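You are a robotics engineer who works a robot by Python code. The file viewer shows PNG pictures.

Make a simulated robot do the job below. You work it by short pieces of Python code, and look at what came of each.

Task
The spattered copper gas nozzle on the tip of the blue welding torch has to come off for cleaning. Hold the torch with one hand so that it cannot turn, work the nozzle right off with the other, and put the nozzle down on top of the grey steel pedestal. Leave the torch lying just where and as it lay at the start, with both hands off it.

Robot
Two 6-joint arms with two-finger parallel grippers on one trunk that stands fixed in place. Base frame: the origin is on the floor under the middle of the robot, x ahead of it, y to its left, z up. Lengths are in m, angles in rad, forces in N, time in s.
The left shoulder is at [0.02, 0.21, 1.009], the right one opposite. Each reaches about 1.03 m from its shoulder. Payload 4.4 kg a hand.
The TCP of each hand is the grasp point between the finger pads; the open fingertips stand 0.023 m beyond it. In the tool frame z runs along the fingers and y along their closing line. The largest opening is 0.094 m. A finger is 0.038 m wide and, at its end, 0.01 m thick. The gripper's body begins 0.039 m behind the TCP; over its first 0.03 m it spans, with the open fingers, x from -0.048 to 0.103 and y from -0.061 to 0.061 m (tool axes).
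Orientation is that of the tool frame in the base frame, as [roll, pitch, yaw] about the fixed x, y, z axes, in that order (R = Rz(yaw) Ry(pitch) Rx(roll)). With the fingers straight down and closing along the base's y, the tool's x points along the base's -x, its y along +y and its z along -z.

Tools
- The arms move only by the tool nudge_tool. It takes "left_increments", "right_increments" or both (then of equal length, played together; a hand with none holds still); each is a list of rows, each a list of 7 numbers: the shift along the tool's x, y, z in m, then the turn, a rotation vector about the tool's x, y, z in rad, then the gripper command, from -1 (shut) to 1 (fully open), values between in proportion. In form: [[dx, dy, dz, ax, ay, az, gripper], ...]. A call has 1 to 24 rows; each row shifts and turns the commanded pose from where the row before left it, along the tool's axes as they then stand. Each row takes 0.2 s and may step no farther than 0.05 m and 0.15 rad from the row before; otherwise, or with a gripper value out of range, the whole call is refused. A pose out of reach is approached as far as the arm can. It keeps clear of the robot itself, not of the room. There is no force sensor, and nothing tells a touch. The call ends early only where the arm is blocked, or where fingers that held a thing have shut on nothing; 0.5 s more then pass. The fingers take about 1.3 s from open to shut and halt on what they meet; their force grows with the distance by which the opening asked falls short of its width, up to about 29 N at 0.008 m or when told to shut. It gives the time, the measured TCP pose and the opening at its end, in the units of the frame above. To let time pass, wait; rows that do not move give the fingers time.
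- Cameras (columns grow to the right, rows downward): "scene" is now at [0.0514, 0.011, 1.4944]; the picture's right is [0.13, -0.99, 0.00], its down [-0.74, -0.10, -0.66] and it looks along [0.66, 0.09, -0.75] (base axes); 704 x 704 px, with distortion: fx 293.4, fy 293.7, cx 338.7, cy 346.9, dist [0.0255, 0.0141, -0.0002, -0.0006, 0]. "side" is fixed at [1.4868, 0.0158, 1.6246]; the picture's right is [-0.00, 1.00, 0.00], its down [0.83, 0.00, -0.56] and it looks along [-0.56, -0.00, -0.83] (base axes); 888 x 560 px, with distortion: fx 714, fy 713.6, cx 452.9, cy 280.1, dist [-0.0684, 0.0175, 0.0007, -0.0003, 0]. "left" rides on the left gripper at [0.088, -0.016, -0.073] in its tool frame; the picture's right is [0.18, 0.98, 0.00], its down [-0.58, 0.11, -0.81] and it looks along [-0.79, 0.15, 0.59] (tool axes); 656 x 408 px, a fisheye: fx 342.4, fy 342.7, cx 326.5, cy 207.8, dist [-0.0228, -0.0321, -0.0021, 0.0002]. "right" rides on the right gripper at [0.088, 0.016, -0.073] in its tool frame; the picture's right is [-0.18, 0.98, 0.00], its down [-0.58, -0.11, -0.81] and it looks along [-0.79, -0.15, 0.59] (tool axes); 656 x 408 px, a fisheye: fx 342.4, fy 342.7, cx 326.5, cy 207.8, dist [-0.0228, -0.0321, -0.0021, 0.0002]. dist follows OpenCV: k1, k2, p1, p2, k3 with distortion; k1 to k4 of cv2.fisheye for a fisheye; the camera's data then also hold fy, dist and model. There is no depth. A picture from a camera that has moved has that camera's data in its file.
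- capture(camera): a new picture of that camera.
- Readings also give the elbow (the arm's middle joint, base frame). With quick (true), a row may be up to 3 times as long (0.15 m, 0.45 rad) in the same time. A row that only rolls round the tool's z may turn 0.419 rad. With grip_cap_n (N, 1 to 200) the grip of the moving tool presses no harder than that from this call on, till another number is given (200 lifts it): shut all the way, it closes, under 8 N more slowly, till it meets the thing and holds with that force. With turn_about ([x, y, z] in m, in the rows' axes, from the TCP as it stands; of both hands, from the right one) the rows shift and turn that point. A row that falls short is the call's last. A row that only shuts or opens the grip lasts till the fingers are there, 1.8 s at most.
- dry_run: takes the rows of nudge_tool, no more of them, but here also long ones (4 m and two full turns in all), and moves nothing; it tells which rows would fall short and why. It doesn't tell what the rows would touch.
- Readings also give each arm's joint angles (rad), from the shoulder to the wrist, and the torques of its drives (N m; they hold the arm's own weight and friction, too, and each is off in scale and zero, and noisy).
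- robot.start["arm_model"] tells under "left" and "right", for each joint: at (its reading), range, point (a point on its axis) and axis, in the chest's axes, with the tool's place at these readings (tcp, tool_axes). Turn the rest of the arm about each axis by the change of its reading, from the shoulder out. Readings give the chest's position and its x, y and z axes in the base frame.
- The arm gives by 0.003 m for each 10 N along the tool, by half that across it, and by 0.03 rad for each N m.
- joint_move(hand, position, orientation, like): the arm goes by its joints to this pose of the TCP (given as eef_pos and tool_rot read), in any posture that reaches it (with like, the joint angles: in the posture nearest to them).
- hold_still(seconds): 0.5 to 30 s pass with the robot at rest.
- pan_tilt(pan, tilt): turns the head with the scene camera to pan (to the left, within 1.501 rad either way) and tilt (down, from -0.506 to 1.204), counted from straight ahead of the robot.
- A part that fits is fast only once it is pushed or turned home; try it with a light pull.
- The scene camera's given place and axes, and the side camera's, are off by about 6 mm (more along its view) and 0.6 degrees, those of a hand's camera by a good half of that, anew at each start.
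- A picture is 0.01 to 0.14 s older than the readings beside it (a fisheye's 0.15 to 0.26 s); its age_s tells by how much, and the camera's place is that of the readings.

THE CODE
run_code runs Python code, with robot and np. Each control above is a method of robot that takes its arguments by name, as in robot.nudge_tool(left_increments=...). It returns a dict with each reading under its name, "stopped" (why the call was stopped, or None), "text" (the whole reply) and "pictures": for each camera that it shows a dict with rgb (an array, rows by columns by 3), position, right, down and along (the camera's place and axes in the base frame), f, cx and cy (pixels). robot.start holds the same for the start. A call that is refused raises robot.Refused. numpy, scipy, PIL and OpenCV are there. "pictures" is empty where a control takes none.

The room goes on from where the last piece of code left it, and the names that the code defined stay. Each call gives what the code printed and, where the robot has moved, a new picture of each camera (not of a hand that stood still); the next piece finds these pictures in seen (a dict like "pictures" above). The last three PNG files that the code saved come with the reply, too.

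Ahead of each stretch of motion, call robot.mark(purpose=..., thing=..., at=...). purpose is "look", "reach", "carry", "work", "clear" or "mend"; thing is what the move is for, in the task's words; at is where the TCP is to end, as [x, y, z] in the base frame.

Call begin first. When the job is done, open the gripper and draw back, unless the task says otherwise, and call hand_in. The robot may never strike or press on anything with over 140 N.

Request:
begin()

```text
The code runs in /workdir/runs/start0.
clock: 0.0
left_eef_pos: [0.6535, 0.3389, 0.7941]
left_tool_rot: [3.141, 0.0, 3.141]
left_grip_width: 0.0942
left_joint angles: [0.12, 0.85, 0.0, 1.733, -0.632, 0.613, 0.412]
left_joint torques: [-10.43, -31.81, -3.4, -2.48, -0.9, -0.12, -0.13]
left_elbow: [0.3936, 0.3485, 1.2546]
right_eef_pos: [0.6862, -0.3284, 0.7072]
right_tool_rot: [-3.141, 0.0, -3.141]
right_grip_width: 0.094
right_joint angles: [0.147, 1.035, 0.0, 1.59, -0.677, 0.572, 0.44]
right_joint torques: [-11.05, -38.21, -0.48, -5.19, -0.47, 0.1, -0.03]
right_elbow: [0.4387, -0.3399, 1.1793]
chest position: [-0.0002, 0.0, 1.0091]
chest axes: [[1.0, 0.0, 0.0], [0.0, 1.0, 0.0], [0.0, 0.0, 1.0]]
head pan, tilt: [0.134, 0.846]
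at 0 s; pictures: scene, right, left, side
```

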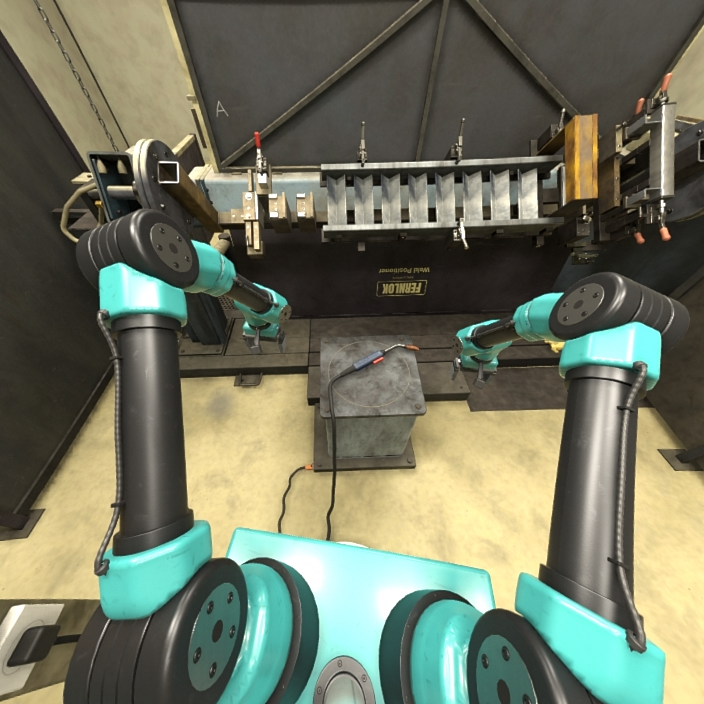

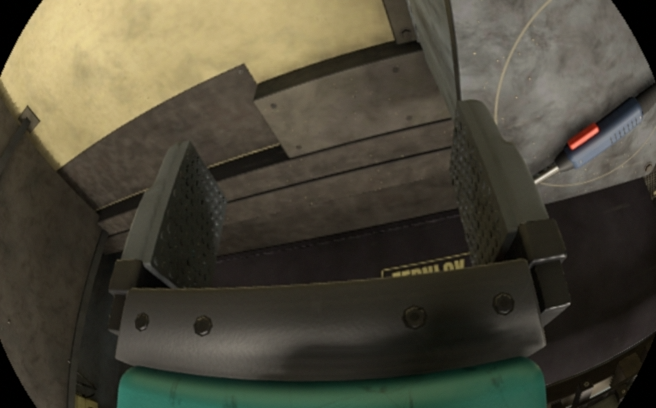

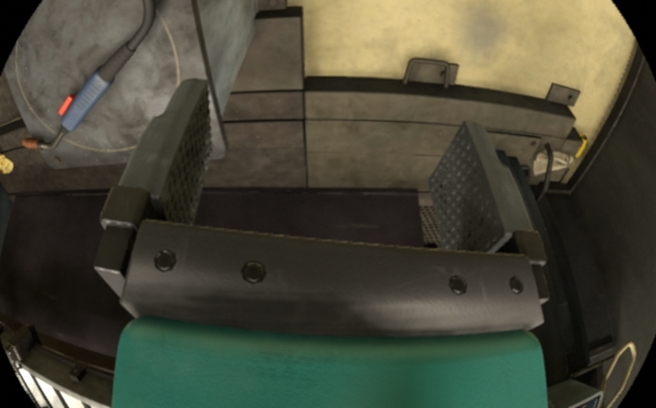

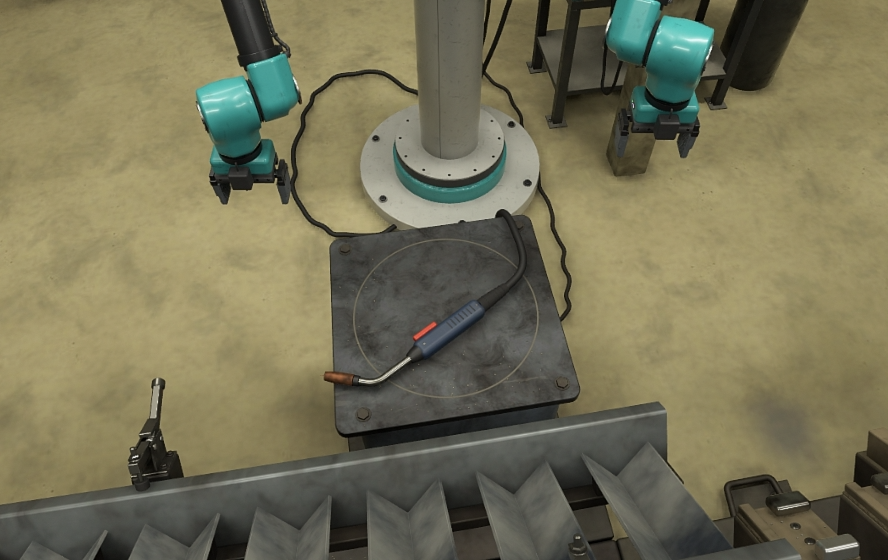

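```python
import numpy as np, cv2, pickle
from PIL import Image
S=robot.start
print(S.keys())
P=S['pictures']
for k,v in P.items():
    print(k,{a:(b if a!='rgb' else b.shape) for a,b in v.items()})
print(S['arm_model'])
def crop(p,box,s,name):
    im=Image.fromarray(p['rgb']).crop(box); im=im.resize((im.width*s,im.height*s),Image.BICUBIC); im.save(name)
crop(P['side'],(310,280,530,410),5,'a.png')
crop(P['scene'],(310,325,440,425),8,'b.png')
crop(P['left'],(0,0,200,200),5,'c.png')
```

```text
dict_keys(['stopped', 'text', 'clock', 'left_eef_pos', 'left_tool_rot', 'left_grip_width', 'left_joint angles', 'left_joint torques', 'left_elbow', 'right_eef_pos', 'right_tool_rot', 'right_grip_width', 'right_joint angles', 'right_joint torques', 'right_elbow', 'chest position', 'chest axes', 'head pan, tilt', 'pictures', 'arm_model'])
scene {'position': array([0.0514, 0.011 , 1.4944]), 'right': array([ 0.1342, -0.991 ,  0.    ]), 'down': array([-0.7426, -0.1005, -0.6621]), 'along': array([ 0.6561,  0.0888, -0.7494]), 'f': 293.4, 'cx': 338.7, 'cy': 346.9, 'fy': 293.7, 'dist': array([ 0.0255,  0.0141, -0.0002, -0.0006,  0.    ]), 'model': 'radial', 'age_s': 0.045, 'rgb': (704, 704, 3)}
right {'position': array([ 0.5984, -0.3111,  0.7789]), 'right': array([1.843e-01, 9.829e-01, 4.000e-04]), 'down': array([ 0.5806, -0.1092,  0.8068]), 'along': array([ 0.793 , -0.1485, -0.5909]), 'f': 342.4, 'cx': 326.5, 'cy': 207.8, 'fy': 342.7, 'dist': array([-0.0228, -0.0321, -0.0021,  0.0002]), 'model': 'fisheye', 'age_s': 0.19, 'rgb': (408, 656, 3)}
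left {'position': array([0.5664, 0.3228, 0.865 ]), 'right': array([-0.1835,  0.983 , -0.0016]), 'down': array([0.5811, 0.1098, 0.8064]), 'along': array([ 0.7929,  0.147 , -0.5914]), 'f': 342.4, 'cx': 326.5, 'cy': 207.8, 'fy': 342.7, 'dist': array([-0.0228, -0.0321, -0.0021,  0.0002]), 'model': 'fisheye', 'age_s': 0.247, 'rgb': (408, 656, 3)}
side {'position': array([1.4868, 0.0158, 1.6246]), 'right': array([-0.0043,  1.    ,  0.    ]), 'down': array([ 0.8292,  0.0035, -0.5589]), 'along': array([-0.5589, -0.0024, -0.8292]), 'f': 714.0, 'cx': 452.9, 'cy': 280.1, 'fy': 713.6, 'dist': array([-0.0684,  0.0175,  0.0007, -0.0003,  0.    ]), 'model': 'radial', 'age_s': 0.042, 'rgb': (560, 888, 3)}
{'left': {'at': [0.12008, 0.8491, 0.0, 1.73276, -0.63268, 0.61313, 0.41242], 'range': [[-2.25147, 2.25147], [-1.46608, 2.05949], [0.0, 0.0], [0.03491, 2.56563], [-2.86234, 2.86234], [-2.00713, 2.00713], [-3.00197, 3.00197]], 'point': [[0.02, 0.1484, -0.1677], [0.02, 0.2096, 0.0], [0.1246, 0.2532, 0.0827], [0.3954, 0.3475, 0.2457], [0.4924, 0.3315, 0.1678], [0.6535, 0.3381, -0.0382], [0.6534, 0.3381, -0.1082]], 'axis': [[0.0, 0.3429, 0.9394], [-0.1198, 0.9326, -0.3404], [0.0, 0.0, 0.0], [-0.1198, 0.9326, -0.3404], [-0.527, 0.2309, 0.8179], [0.4009, 0.9161, -0.0003], [0.0001, 0.0002, 1.0]], 'slides': [False, False, False, False, False, False, False], 'tcp': [0.6534, 0.3381, -0.2152], 'tool_axes': [[-1.0, 0.0, 0.0001], [0.0, 1.0, -0.0002], [-0.0001, -0.0002, -1.0]]}, 'right': {'at': [0.14591, 1.03498, 0.0, 1.5893, -0.67771, 0.5716, 0.44], 'range': [[-2.25147, 2.25147], [-1.46608, 2.05949], [0.0, 0.0], [0.03491, 2.56563], [-2.86234, 2.86234], [-2.00713, 2.00713], [-3.00197, 3.00197]], 'point': [[0.02, -0.1484, -0.1677], [0.02, -0.2096, 0.0], [0.1393, -0.2506, 0.0613], [0.4385, -0.3372, 0.17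], [0.5318, -0.3217, 0.0876], [0.6851, -0.3275, -0.1242], [0.6851, -0.3275, -0.1942]], 'axis': [[0.0, 0.3429, -0.9394], [0.1454, 0.9294, 0.3393], [0.0, 0.0, 0.0], [0.1454, 0.9294, 0.3393], [0.4893, 0.2305, -0.8411], [-0.426, 0.9047, 0.0001], [-0.0002, 0.0, -1.0]], 'slides': [False, False, False, False, False, False, False], 'tcp': [0.6851, -0.3275, -0.3012], 'tool_axes': [[-1.0, 0.0, 0.0002], [0.0, 1.0, 0.0], [-0.0002, 0.0, -1.0]]}}
at 0 s; pictures: a.png, b.png, c.png
```

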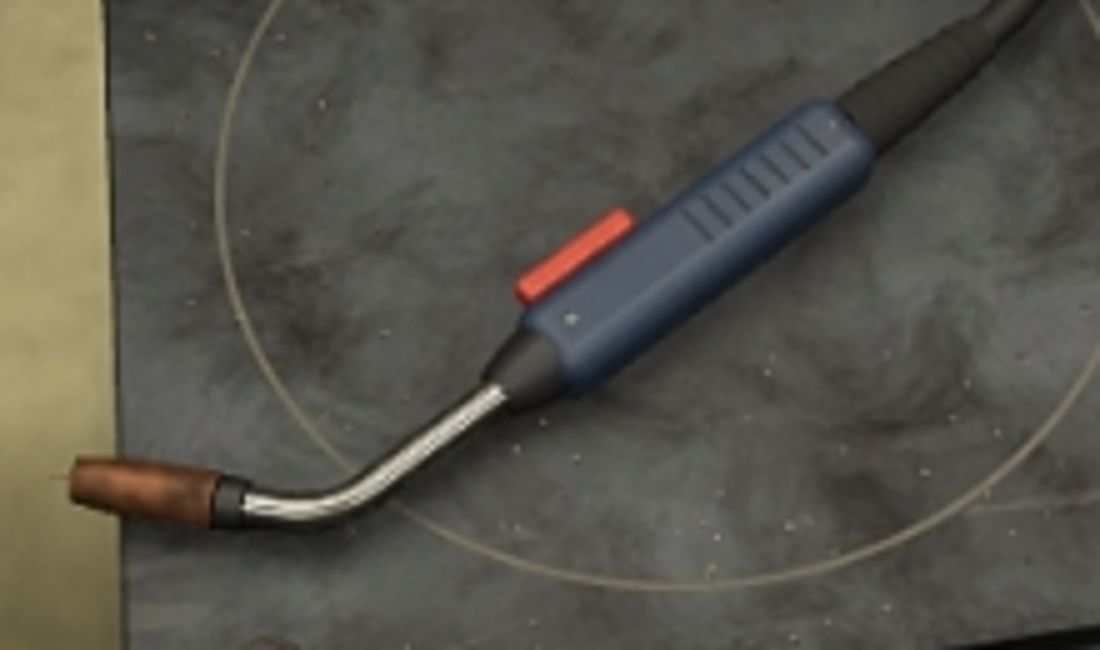

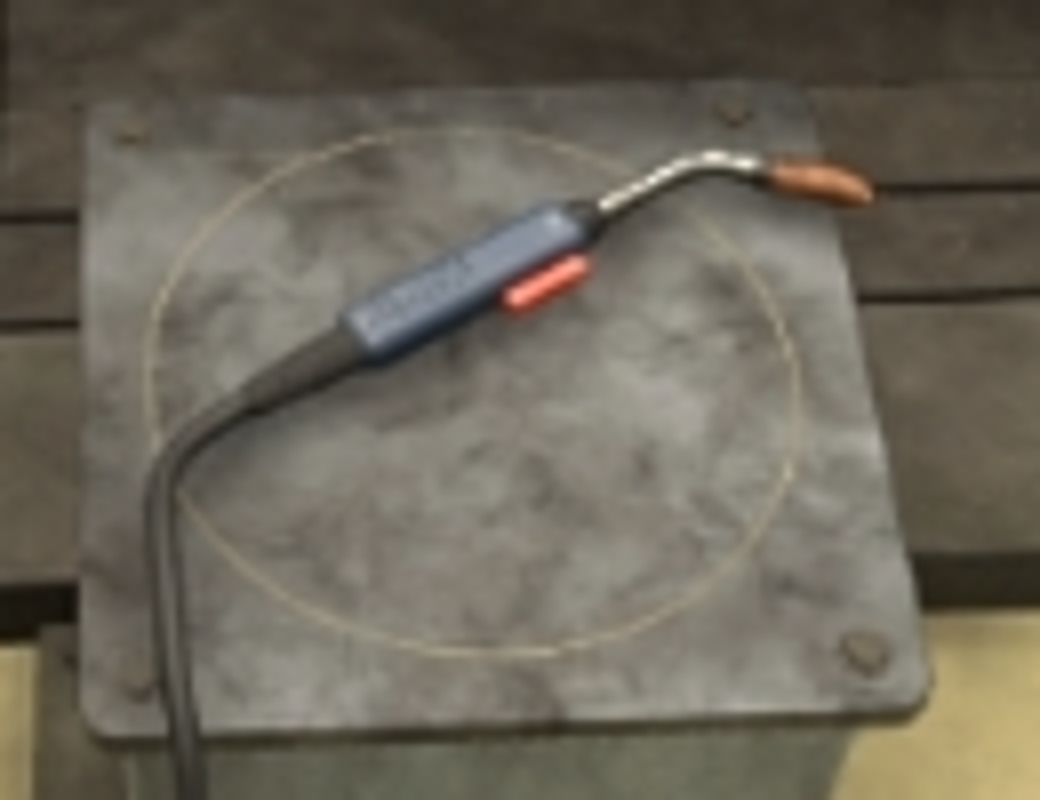

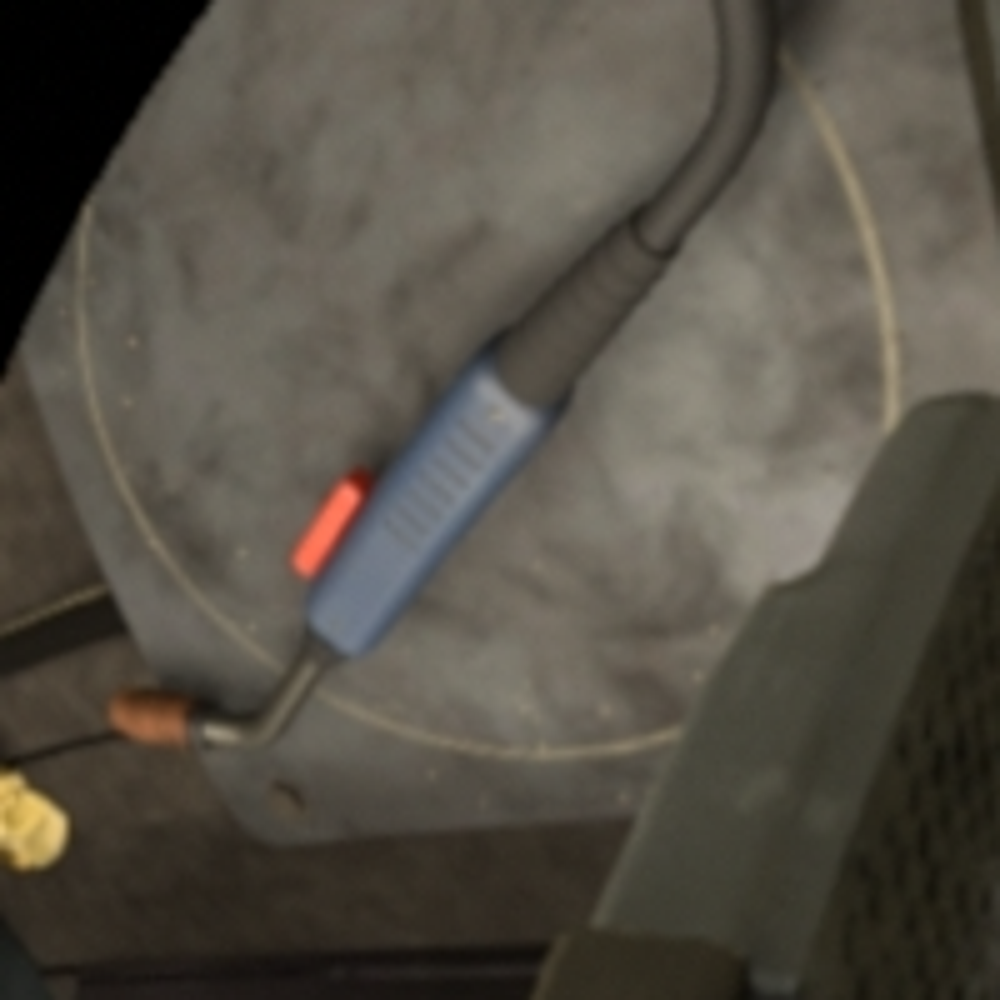

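```python
from scipy.spatial.transform import Rotation as Rot
from scipy.optimize import least_squares
def Kof(p): return np.array([[p['f'],0,p['cx']],[0,p['fy'],p['cy']],[0,0,1.]])
def Rc(p): return np.array([p['right'],p['down'],p['along']]).T
def ray(p,u,v):
    pt=np.array([[[u,v]]],float)
    if p['model']=='fisheye': n=cv2.fisheye.undistortPoints(pt,Kof(p),np.array(p['dist'],float))[0,0]
    else: n=cv2.undistortPoints(pt,Kof(p),np.array(p['dist'],float))[0,0]
    d=Rc(p)@np.array([n[0],n[1],1]); return np.array(p['position']),d/np.linalg.norm(d)
def proj(p,X):
    X=np.atleast_2d(np.array(X,float)); c=(X-p['position'])@Rc(p)
    if p['model']=='fisheye':
        r=np.hypot(c[:,0],c[:,1]); th=np.arctan2(r,c[:,2]); k=p['dist']
        td=th*(1+k[0]*th**2+k[1]*th**4+k[2]*th**6+k[3]*th**8)
        return np.stack([p['f']*td*c[:,0]/r+p['cx'],p['fy']*td*c[:,1]/r+p['cy']],1)
    return cv2.projectPoints(c,np.zeros(3),np.zeros(3),Kof(p),np.array(p['dist'],float))[0][:,0]
def tri(obs):
    A=np.zeros((3,3));b=np.zeros(3)
    for p,u,v in obs:
        o,d=ray(p,u,v); M=np.eye(3)-np.outer(d,d); A+=M;b+=M@o
    X=np.linalg.solve(A,b)
    return X,[np.round(proj(p,X)[0]-[u,v],1) for p,u,v in obs]
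def onz(p,u,v,z):
    o,d=ray(p,u,v); return o+d*(z-o[2])/d[2]
sd=lambda x,y:(P['side'],310+(x+.5)/5-.5,280+(y+.5)/5-.5)
sc=lambda x,y:(P['scene'],310+(x+.5)/8-.5,325+(y+.5)/8-.5)
lf=lambda x,y:(P['left'],(x+.5)/5-.5,(y+.5)/5-.5)
np.set_printoptions(precision=4,suppress=True)
pts={'tip':[sd(72,479),sc(872,193),lf(110,713)],
'nozbase':[sd(216,500),sc(772,174),lf(190,722)],
'bolt_farright':[(P['side'],362.5,414),sc(735,110),lf(285,797)],
'bolt_nearright':[(P['side'],345,248),sc(864,650)],
'bolt_farleft':[(P['side'],561.5,383),sc(130,130)],
'screw1':[sd(571,318),sc(555,222)],
'screw2':[sd(832,124),sc(367,320),lf(497,413)],
'trig_f':[sd(522,293),sc(586,262),lf(302,568)],
'trig_b':[sd(627,214),sc(508,298),lf(352,485)],
'neck0':[sd(500,390),sc(602,207)],
}
for k,o in pts.items(): print(k,*tri(o))
crop(P['right'],(476,40,656,220),5,'c.png')
crop(P['side'],(315,195,595,455),4,'a.png')
```

```text
tip [ 0.94   -0.215   0.5145] [array([-3.6,  1.1]), array([-2.1,  0.8]), array([-1.5,  1.6])]
nozbase [ 0.9473 -0.1628  0.5129] [array([-2.5,  1.3]), array([-1.7,  1. ]), array([-1.7,  2.1])]
bolt_farright [ 1.0055 -0.1435  0.4987] [array([-2.6,  1.9]), array([-2. ,  1.3]), array([-2.4,  2.5])]
bolt_nearright [ 0.6587 -0.2036  0.5081] [array([-2.9, -0.4]), array([-1.5, -0. ])]
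bolt_farleft [0.9466 0.1964 0.5056] [array([-2.7,  0.2]), array([-1. , -0.2])]
screw1 [ 0.8842 -0.044   0.5343] [array([-3.8, -0.2]), array([-1.5, -0.1])]
screw2 [0.8043 0.0516 0.527 ] [array([-1.7,  2. ]), array([-2.1,  0.9]), array([-4.5,  2.6])]
trig_f [ 0.8685 -0.0602  0.5159] [array([-2.5,  2. ]), array([-2.2,  0.8]), array([-3.3,  1.9])]
trig_b [ 0.8359 -0.0221  0.5172] [array([-1.6,  1.7]), array([-1.8,  1.1]), array([-3.2,  2.8])]
neck0 [ 0.9071 -0.069   0.5241] [array([-4.2, -0.2]), array([-1.7, -0.1])]
at 0 s; pictures: c.png, a.png
```

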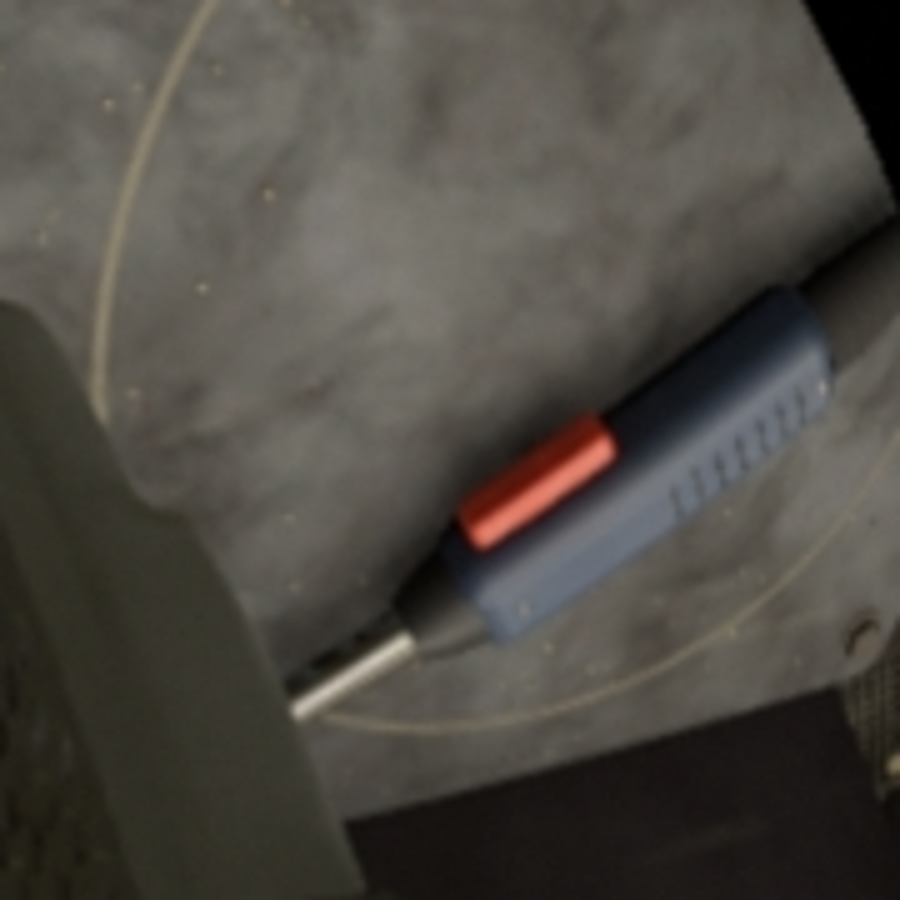

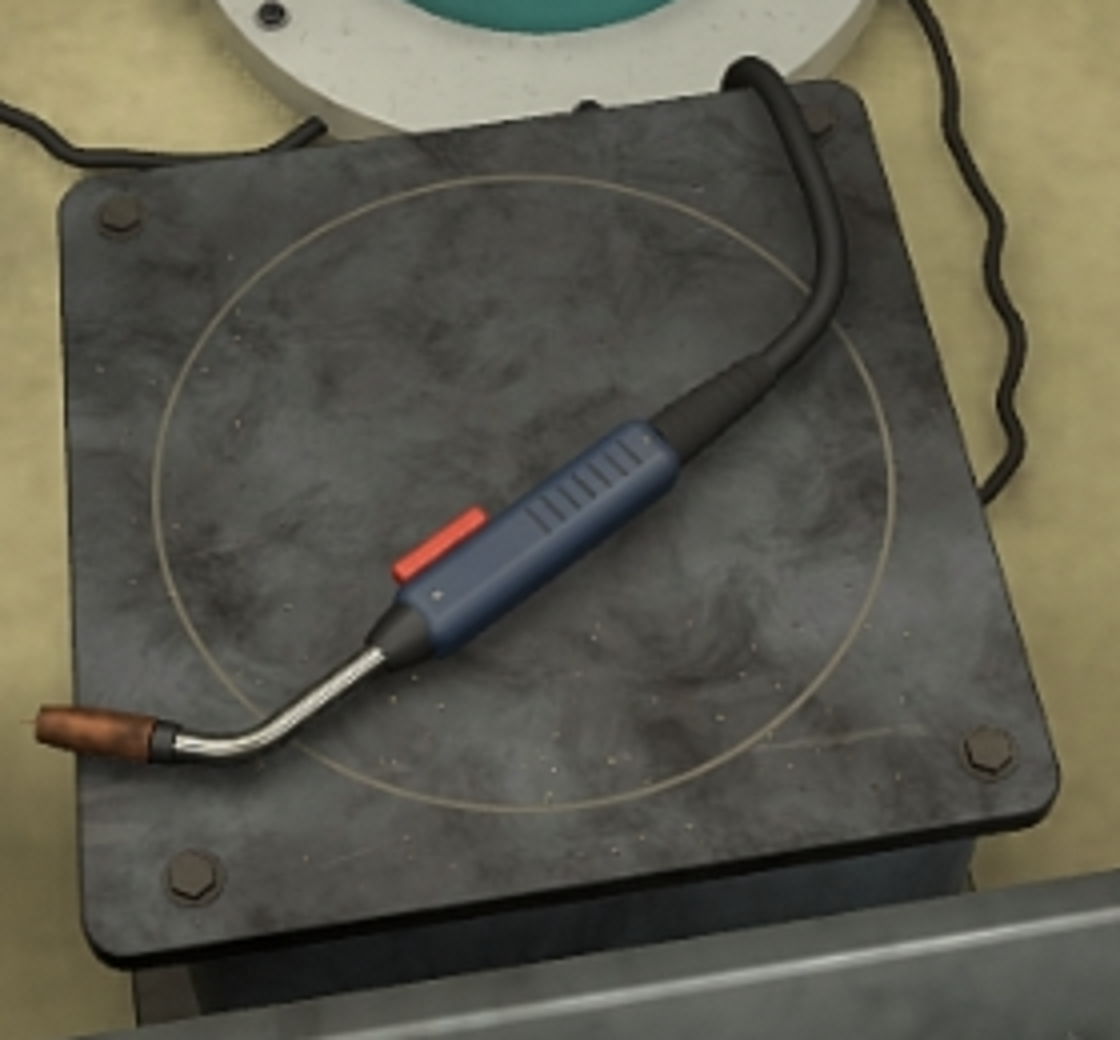

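```python
def Rof(rpy): return Rot.from_euler('xyz',rpy).as_matrix()
AM=S['arm_model']; CH=np.array(S['chest position'])
def fk(h,q,allp=False):
    m=AM[h]; R=np.eye(3); t=np.zeros(3); pts=[]
    for i in range(7):
        a=np.array(m['axis'][i]); p=np.array(m['point'][i]); pts.append(R@p+t+CH)
        if np.linalg.norm(a)<.5: continue
        Ri=Rot.from_rotvec(a/np.linalg.norm(a)*(q[i]-m['at'][i])).as_matrix()
        t=R@(p-Ri@p)+t; R=R@Ri
    out=(R@np.array(m['tcp'])+t+CH, R@np.array(m['tool_axes']).T)
    return out+(pts,) if allp else out
idx=[0,1,3,4,5,6]
def ik(h,p,R,q0):
    rg=np.array(AM[h]['range'])[idx]
    def full(x): q=np.zeros(7); q[idx]=x; return q
    def f(x):
        pp,RR=fk(h,full(x)); return np.r_[pp-p,0.3*Rot.from_matrix(RR@R.T).as_rotvec()]
    r=least_squares(f,np.clip(np.array(q0)[idx],rg[:,0]+1e-4,rg[:,1]-1e-4),bounds=(rg[:,0],rg[:,1]))
    return full(r.x),np.linalg.norm(r.fun)
def draw(p,box,s,name,marks=[],lines=[]):
    im=np.array(Image.fromarray(p['rgb']).crop(box).resize(((box[2]-box[0])*s,(box[3]-box[1])*s),Image.BICUBIC))
    T=lambda X:((proj(p,X)-box[:2]+.5)*s-.5)
    for X in marks:
        u=T(X)[0]; cv2.drawMarker(im,(int(round(u[0])),int(round(u[1]))),(0,255,0),cv2.MARKER_CROSS,9,1)
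    for L in lines:
        cv2.polylines(im,[np.round(T(L)*16).astype(np.int32)],False,(255,255,0),1,cv2.LINE_AA,4)
    Image.fromarray(im).save(name)
def fingerlines(pos,R,w):
    L=[]
    for sg in(1,-1):
        c=[[x,sg*y,.023] for x,y in[(-.019,w/2),(.019,w/2),(.019,w/2+.01),(-.019,w/2+.01),(-.019,w/2)]]
        L.append(np.array(c)@R.T+pos)
        c=[[-.019,sg*w/2,-.039],[-.019,sg*w/2,.023],[.019,sg*w/2,.023],[.019,sg*w/2,-.039]]
        c=np.concatenate([np.linspace(c[i],c[i+1],8) for i in range(3)])
        L.append(np.array(c)@R.T+pos)
    return L
FL=fingerlines(np.array(S['left_eef_pos']),Rof(S['left_tool_rot']),.094); FR=fingerlines(np.array(S['right_eef_pos']),Rof(S['right_tool_rot']),.094)
draw(P['side'],(190,120,310,220),8,'a.png',lines=FR)
draw(P['side'],(595,75,715,175),8,'b.png',lines=FL)
draw(P['left'],(0,0,656,408),2,'c.png',lines=FL)
print('frame corner',tri([(P['scene'],322,227),(P['side'],662,403)]))
print('clamp',tri([(P['scene'],466,248),(P['side'],158,381)]))
```

```text
frame corner (array([1.174 , 0.2333, 0.9277]), [array([-0.7, -0.3]), array([-2.9,  0.4])])
clamp (array([ 1.1345, -0.3264,  0.8971]), [array([-1.6,  0.5]), array([-5.1, -1.2])])
at 0 s; pictures: a.png, b.png, c.png
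```

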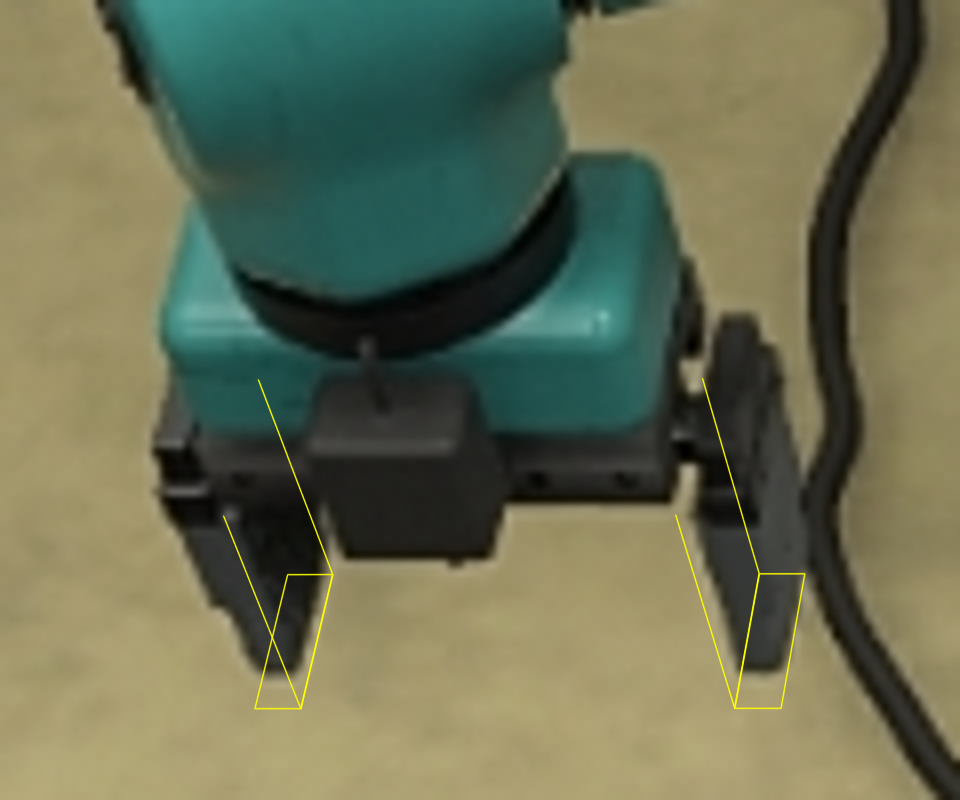

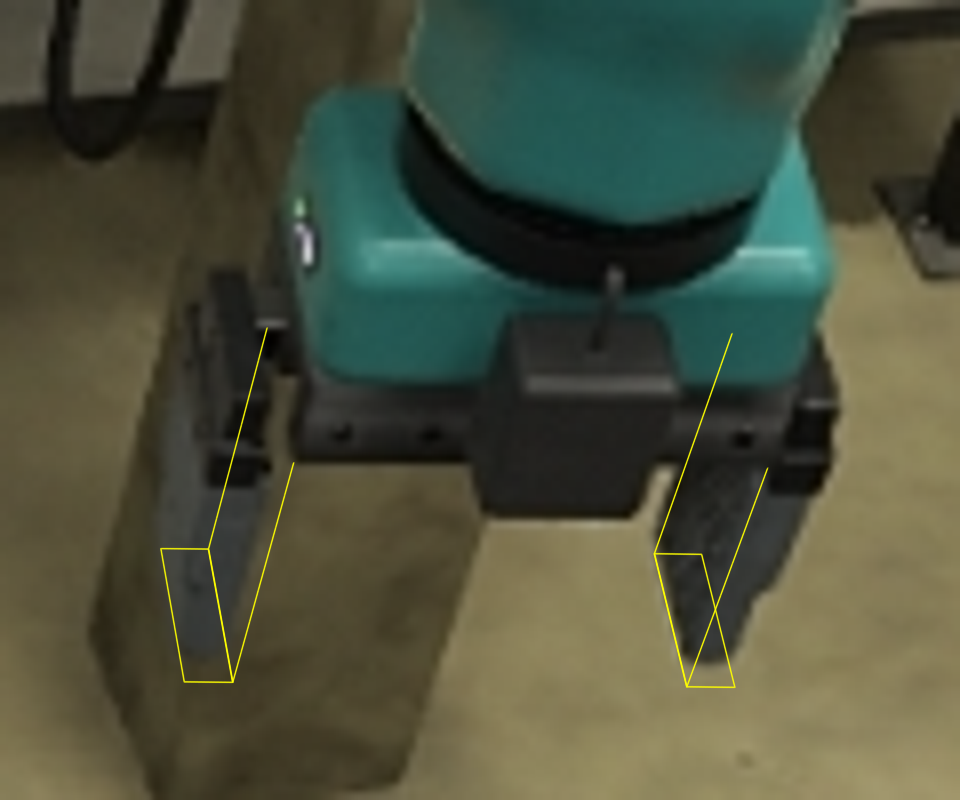

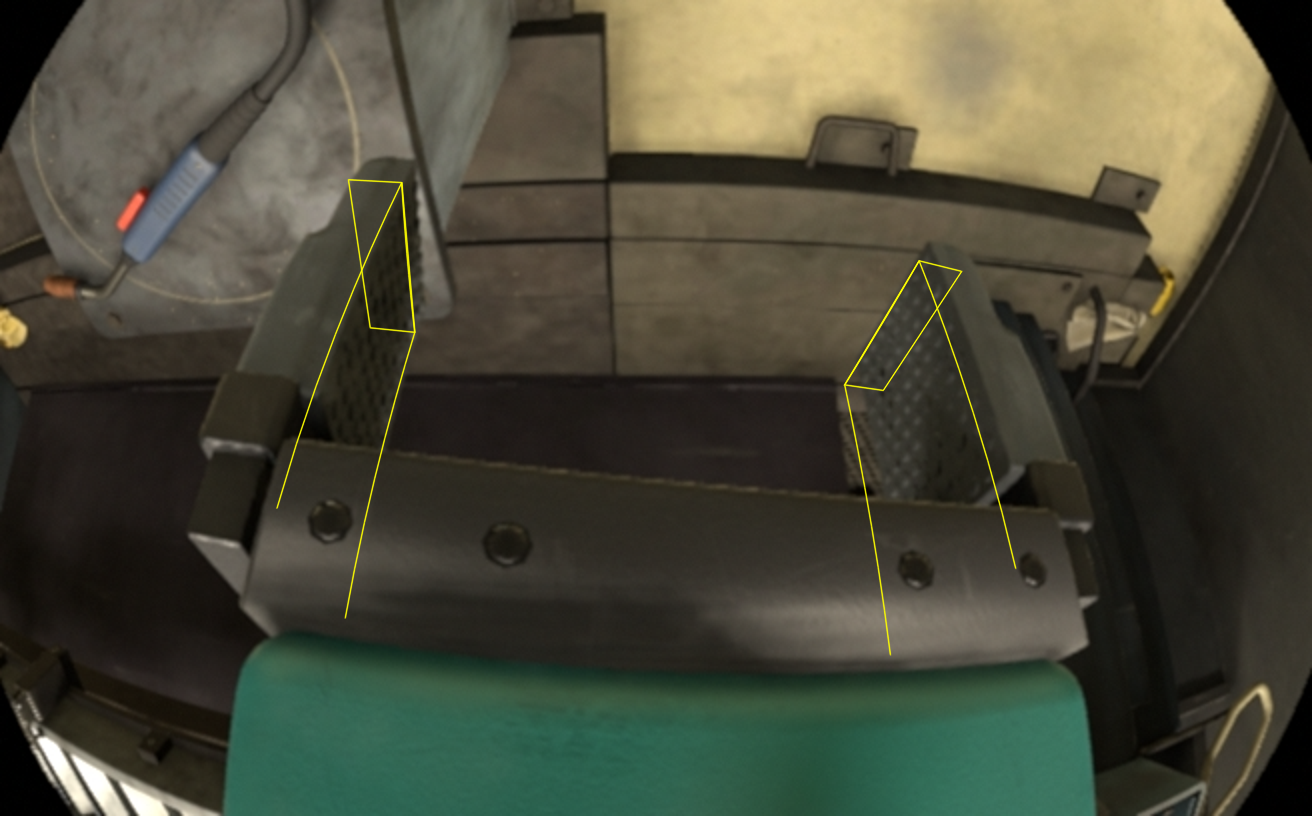

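```python
def adj(p,d):
    q=dict(p); R=Rc(p); U,_,Vt=np.linalg.svd(R); R=U@Vt
    q['position']=np.array(p['position'])+R@d[:3]; R2=R@Rot.from_rotvec(d[3:]).as_matrix()
    q['right'],q['down'],q['along']=R2.T; return q
def rect(p,z,x0=.6,x1=1.06,y0=-.26,y1=.26,res=.0005):
    xs=np.arange(x1,x0,-res); ys=np.arange(y1,y0,-res)
    X,Y=np.meshgrid(xs,ys,indexing='ij'); W=np.stack([X.ravel(),Y.ravel(),np.full(X.size,z)],1)
    uv=proj(p,W).astype(np.float32).reshape(X.shape+(2,))
    return cv2.remap(p['rgb'],uv[...,0],uv[...,1],cv2.INTER_CUBIC)
def proj(p,X):
    X=np.atleast_2d(np.array(X,float)); c=(X-p['position'])@Rc(p); k=p['dist']
    if p['model']=='fisheye':
        r=np.hypot(c[:,0],c[:,1])+1e-12; th=np.arctan2(r,c[:,2])
        td=th*(1+k[0]*th**2+k[1]*th**4+k[2]*th**6+k[3]*th**8)
        return np.stack([p['f']*td*c[:,0]/r+p['cx'],p['fy']*td*c[:,1]/r+p['cy']],1)
    x=c[:,0]/c[:,2];y=c[:,1]/c[:,2];r2=x*x+y*y;g=1+k[0]*r2+k[1]*r2**2+k[4]*r2**3
    return np.stack([p['f']*(x*g+2*k[2]*x*y+k[3]*(r2+2*x*x))+p['cx'],p['fy']*(y*g+k[2]*(r2+2*y*y)+2*k[3]*x*y)+p['cy']],1)
ims=[rect(P[k],.5,res=.0008) for k in('side','scene','left','right')]
Image.fromarray(np.vstack([np.hstack(ims[:2]),np.hstack(ims[2:])])).save('a.png')
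def Rgrasp(yaw,th):
    u=np.array([np.cos(yaw),np.sin(yaw),0]); z=np.sin(th)*u-np.cos(th)*np.array([0,0,1]); x=-np.cos(th)*u-np.sin(th)*np.array([0,0,1])
    return np.array([x,np.cross(z,x),z]).T
for th in(5,10,15,20,25,30):
    q,e=ik('left',np.array([.823,.028,.531]),Rgrasp(np.radians(-50),np.radians(th)),S['left_joint angles'])
    print(th,q,round(e,4),np.linalg.norm(fk('left',q,1)[2][5]-[.02,.2096,1.0091]))
```

```text
5 [-0.1555  1.8897  0.      0.2684 -0.3512  0.9748 -0.5333] 0.0155 0.8479024265745071
10 [-0.1436  1.8915  0.      0.2569 -0.2891  0.9207 -0.5825] 0.0067 0.8473124314933006
15 [-0.1306  1.8411  0.      0.367  -0.233   0.7985 -0.6198] 0.0 0.8451505002873158
20 [-0.1175  1.765   0.      0.5399 -0.1724  0.6316 -0.6655] 0.0 0.8363094464263706
25 [-0.0275  1.5813  0.      1.1662 -1.4259  0.026   0.5274] 0.0423 0.7910283470238403
30 [ 0.0994  1.6914  0.      0.7606 -2.8623 -0.3789  1.8659] 0.0027 0.8202015686059868
at 0 s; pictures: a.png
```

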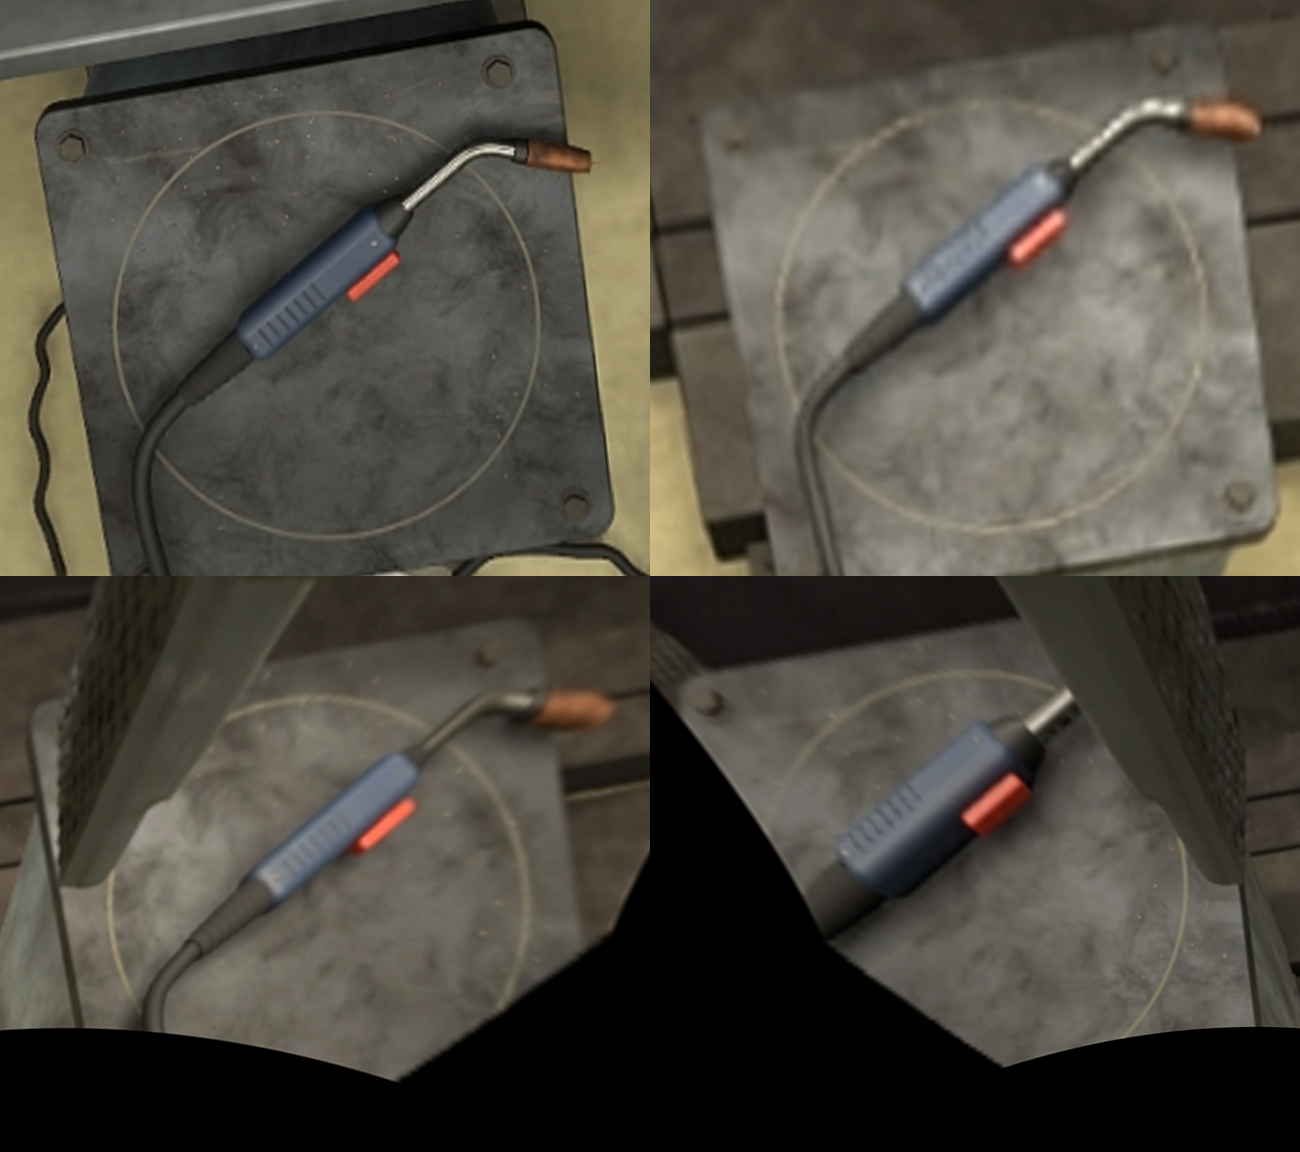

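```python
RES=.001; X1=1.06;Y1=.26
def px2w(r,c,z): return np.array([X1-r*RES,Y1-c*RES,z])
def bp(im):
    g=np.log(cv2.cvtColor(im,cv2.COLOR_RGB2GRAY).astype(np.float32)+10)
    return cv2.GaussianBlur(g,(0,0),1.5)-cv2.GaussianBlur(g,(0,0),7)
CAL={k:np.zeros(6) for k in P}; ZT=.5
# feature points are fixed by their pixels in the first side picture
GR=[(r,c) for r in range(50,440,20) for c in range(60,470,20)]
FE=[]
for r,c in GR:
    w=px2w(r,c,.5); a=np.radians(9.7); d=w[:2]-[.8,-.002]
    if max(abs(d@[np.cos(a),np.sin(a)]),abs(d@[-np.sin(a),np.cos(a)]))<.178: FE.append(proj(P['side'],w)[0])
def match(p,k,sr=18,h=16,thr=.75):
    ps=adj(P['side'],CAL['side']); pa=adj(p,CAL[k])
    A=bp(rect(ps,ZT,res=RES)); B=bp(rect(pa,ZT,res=RES)); out=[]
    torch=np.array([[.6,.138],[.69,.148],[.74,.118],[.875,-.05],[.945,-.125],[.935,-.21]])
    for i,uv in enumerate(FE):
        w=onz(ps,*uv,ZT)
        dm=min(np.linalg.norm(w[:2]-(a+(b-a)*np.clip((w[:2]-a)@(b-a)/((b-a)@(b-a)),0,1))) for a,b in zip(torch,torch[1:]))
        if dm<.052: continue
        r=(X1-w[0])/RES;c=(Y1-w[1])/RES
        t=cv2.getRectSubPix(A,(2*h+1,2*h+1),(c,r)); s=cv2.getRectSubPix(B,(2*(h+sr)+1,)*2,(c,r))
        if s.std()<1e-3: continue
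        m=cv2.matchTemplate(s,t,cv2.TM_CCOEFF_NORMED); _,mx,_,(x,y)=cv2.minMaxLoc(m)
        if mx<thr or min(x,y)==0 or max(x,y)==2*sr: continue
        dx=.5*(m[y,x-1]-m[y,x+1])/(m[y,x-1]-2*mx+m[y,x+1]); dy=.5*(m[y-1,x]-m[y+1,x])/(m[y-1,x]-2*mx+m[y+1,x])
        out.append((i,proj(pa,px2w(r+y+dy-sr,c+x+dx-sr,ZT))[0]))
    return out
VIEWS=[(P[k],k) for k in('scene','left','right')]
def bundle(sr=18):
    global ZT
    M=[match(p,k,sr) for p,k in VIEWS]; ks=list(CAL); n=len(VIEWS)
    ps0=adj(P['side'],np.zeros(6)); D0=np.array([Rc(ps0).T@ray(ps0,*uv)[1] for uv in FE])
    def f(x,rep=False):
        C={k:x[6*i:6*i+6] for i,k in enumerate(ks)}; z=x[24]; res=[]
        ps=adj(P['side'],C['side']); D=D0@Rc(ps).T; W=ps['position']+D*((z-ps['position'][2])/D[:,2])[:,None]
        for j,((p,k),m) in enumerate(zip(VIEWS,M)):
            e=x[25+6*j:31+6*j]; res.append(e/np.r_[[.0006]*3,[.0015]*3])
            if not m: continue
            r=(proj(adj(p,C[k]+e),W[[i for i,_ in m]])-np.array([u for _,u in m])).ravel()
            if rep: print(k,len(m),np.median(abs(r)).round(2))
            r=r/.6; res.append(np.sign(r)*np.sqrt(4*np.log1p(r*r/4)))
        for k in ks: res.append(C[k]/(np.r_[.004,.004,.006,[.007]*3]*(1 if k in('side','scene') else .6)))
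        return np.concatenate(res)
    r=least_squares(f,np.r_[np.concatenate([CAL[k] for k in ks]),ZT,np.zeros(6*n)],x_scale=.003)
    f(r.x,True); sg=np.sqrt(np.diag(np.linalg.inv(r.jac.T@r.jac)))
    for i,k in enumerate(ks): CAL[k]=r.x[6*i:6*i+6]; print(k,CAL[k],sg[6*i:6*i+6])
    ZT=r.x[24]; print('ZT',ZT,sg[24])
bundle(); bundle(6)
def A_(p,k): return adj(p,CAL[k])
rt=lambda x,y:(P['right'],476+(x+.5)/5-.5,40+(y+.5)/5-.5)
pts['screw1'].append(rt(523,608)); pts['screw2'].append(rt(822,386))
nm={id(P[k]):k for k in P}
for k,o in pts.items(): print(k,*tri([(A_(p,nm[id(p)]),u,v) for p,u,v in o]))
```

```text
scene 179 0.05
left 95 0.12
right 88 0.11
scene [-0.0026 -0.0004  0.0048  0.     -0.0074  0.0001] [0.0032 0.0032 0.0035 0.0029 0.0028 0.003 ]
right [-0.0005 -0.0042  0.0014  0.0009  0.0014 -0.0007] [0.0019 0.0018 0.0024 0.0022 0.0025 0.0023]
left [-0.0008  0.0039 -0.0022 -0.0067  0.0025 -0.0004] [0.0019 0.0018 0.0024 0.0022 0.0026 0.0023]
side [-0.0011 -0.001  -0.0027 -0.0056  0.0017 -0.0037] [0.0031 0.0033 0.004  0.0023 0.0022 0.0024]
ZT 0.4979156180723374 0.002515705297325229
scene 175 0.05
left 99 0.12
right 84 0.12
scene [-0.0029 -0.0006  0.0048 -0.     -0.0074  0.0004] [0.0032 0.0032 0.0035 0.0029 0.0028 0.003 ]
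right [-0.0004 -0.0042  0.0014  0.0011  0.0016 -0.0005] [0.0019 0.0018 0.0024 0.0023 0.0025 0.0023]
left [-0.0009  0.0038 -0.0023 -0.0069  0.0028 -0.0005] [0.0019 0.0018 0.0024 0.0021 0.0026 0.0023]
side [-0.0012 -0.001  -0.0028 -0.0057  0.0019 -0.0036] [0.0031 0.0033 0.004  0.0023 0.0022 0.0023]
ZT 0.49789540427261253 0.002515004516966399
tip [ 0.9445 -0.2093  0.5153] [array([-1.3, -0.9]), array([-0.2, -0.1]), array([ 0.8, -0.1])]
nozbase [ 0.9517 -0.1572  0.5138] [array([-0.2, -0.7]), array([0.2, 0.1]), array([0.7, 0.4])]
bolt_farright [ 1.01   -0.1378  0.4997] [array([-0.4, -0.1]), array([-0.1,  0.4]), array([0.1, 0.8])]
bolt_nearright [ 0.6639 -0.1978  0.5011] [array([-0.1, -0. ]), array([-0.1, -0. ])]
bolt_farleft [0.95   0.2046 0.5   ] [array([ 0.4, -0. ]), array([0.2, 0. ])]
screw1 [ 0.8885 -0.037   0.5282] [array([-0.5, -0.1]), array([-0.3,  0. ]), array([-0.1,  0.2])]
screw2 [0.8082 0.0562 0.5276] [array([0.1, 0.2]), array([-0.2,  0.2]), array([-0.7,  0.8]), array([-0.2, -0.3])]
trig_f [ 0.8726 -0.0552  0.5164] [array([-0.5,  0.1]), array([-0.3,  0. ]), array([-0.2,  0.1])]
trig_b [ 0.84   -0.0173  0.5176] [array([ 0.2, -0.1]), array([0.1, 0.3]), array([0.1, 0.9])]
neck0 [ 0.9117 -0.062   0.518 ] [array([-0.9, -0. ]), array([-0.4, -0. ])]
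at 0 s; pictures: none, as the robot has not moved
```

```python
from scipy.interpolate import CubicSpline
from scipy.spatial.transform import RotationSpline
CMD={h:[np.array(S[h+'_eef_pos']),Rof(S[h+'_tool_rot']),1.0] for h in('left','right')}
LAST=S
def gw(w): return float(np.clip(2*w/.094-1,-1,1))
def ease(n): t=np.arange(1,n+1)/n; return .5*t+.5*t*t*(3-2*t)
def bez(cp,t):
    cp=[np.array(c,float) for c in cp]
    while len(cp)>1: cp=[a+(b-a)*t for a,b in zip(cp,cp[1:])]
    return cp[0]
def path(h,p,R,g,n,via=[],start=None):
    p0,R0,g0=start or CMD[h]; rv=Rot.from_matrix(R0.T@R).as_rotvec()
    return [(bez([p0]+via+[p],t),R0@Rot.from_rotvec(rv*t).as_matrix(),g0+(g-g0)*t) for t in ease(n)]
def rows(h,poses):
    p0,R0,_=CMD[h]; out=[]
    for p,R,g in poses:
        out.append([float(v) for v in np.r_[R0.T@(p-p0),Rot.from_matrix(R0.T@R).as_rotvec(),g].round(7)]); p0,R0=p,R
    return out
def rep(r):
    print('t',r['clock'],'stopped',r['stopped'])
    for h in('left','right'):
        p=np.array(r[h+'_eef_pos']);R=Rof(r[h+'_tool_rot'])
        print(h,p,'err',p-CMD[h][0],Rot.from_matrix(R@CMD[h][1].T).as_rotvec(),'w',r[h+'_grip_width'],'\n   q',r[h+'_joint angles'],'tq',r[h+'_joint torques'])
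def go(left=None,right=None,**kw):
    global LAST
    a={h+'_increments':rows(h,v) for h,v in(('left',left),('right',right)) if v}
    r=robot.nudge_tool(**a,**kw); LAST=r
    for h,v in(('left',left),('right',right)):
        if v: CMD[h]=list(v[-1])
    rep(r)
    if r['stopped']: print(r['text'])
    return r
def chk(h,poses,q=None,pr=True):
    q=LAST[h+'_joint angles'] if q is None else q
    for p,R,g in poses:
        q,e=ik(h,p,R,q)
        if pr: print(p,q.round(2),round(e,4))
    return q
YAW=np.radians(-49.3); U=np.array([np.cos(YAW),np.sin(YAW),0])
G=np.array([.8082,.0562,0])+.04*U; G[2]=.529
RG=Rgrasp(YAW,np.radians(19))
H=G-.075*RG[:,2]
pl=path('left',H,RG,gw(.07),14,via=[H-.1*RG[:,2]])
pl2=path('left',G,RG,gw(.07),4,start=pl[-1])
qg=chk('left',pl+pl2)
print(robot.dry_run(left_increments=rows('left',pl+pl2))['text'])
```

```text
[0.6656 0.3161 0.7855] [ 0.09  0.88  0.    1.71 -0.63  0.6   0.41] 0.0
[0.6808 0.2878 0.7744] [ 0.06  0.93  0.    1.67 -0.63  0.58  0.39] 0.0
[0.6979 0.256  0.7611] [ 0.02  0.98  0.    1.63 -0.63  0.57  0.37] 0.0
[0.7158 0.2227 0.7462] [-0.01  1.04  0.    1.57 -0.62  0.55  0.33] 0.0
[0.7338 0.1897 0.73  ] [-0.05  1.1   0.    1.5  -0.6   0.54  0.27] 0.0
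[0.7509 0.1585 0.713 ] [-0.07  1.17  0.    1.42 -0.57  0.53  0.2 ] 0.0
[0.7665 0.1304 0.6957] [-0.1   1.23  0.    1.34 -0.54  0.52  0.11] 0.0
[0.7802 0.1061 0.6785] [-0.12  1.29  0.    1.25 -0.49  0.52  0.01] 0.0
[0.7917 0.0862 0.6618] [-0.13  1.35  0.    1.17 -0.45  0.52 -0.1 ] 0.0
[0.8009 0.0707 0.646 ] [-0.14  1.41  0.    1.08 -0.4   0.52 -0.21] 0.0
[0.8079 0.0594 0.6315] [-0.14  1.45  0.    1.01 -0.35  0.53 -0.32] 0.0
[0.8129 0.0517 0.6187] [-0.14  1.49  0.    0.95 -0.3   0.53 -0.42] 0.0
[0.8163 0.047  0.6081] [-0.13  1.53  0.    0.9  -0.26  0.54 -0.51] 0.0
[0.8184 0.0444 0.5999] [-0.13  1.55  0.    0.86 -0.23  0.54 -0.58] 0.0
[0.8216 0.0406 0.5855] [-0.13  1.6   0.    0.79 -0.22  0.57 -0.59] 0.0
[0.8263 0.0351 0.5645] [-0.13  1.67  0.    0.66 -0.21  0.61 -0.61] 0.0
[0.831  0.0296 0.5434] [-0.12  1.78  0.    0.48 -0.18  0.7  -0.64] 0.0
[0.8343 0.0259 0.529 ] [-0.12  1.9   0.    0.23 -0.16  0.81 -0.68] 0.0026
left hand would fall short: row 18 (row 18: the arm is stretched; short by 0.004 m and 0.0 rad; no clear posture reaches the last pose from here; it does with the tool turned by [-0.052, -0.506, 0.122] rad about the base axes)
at 0 s; pictures: scene, side
```

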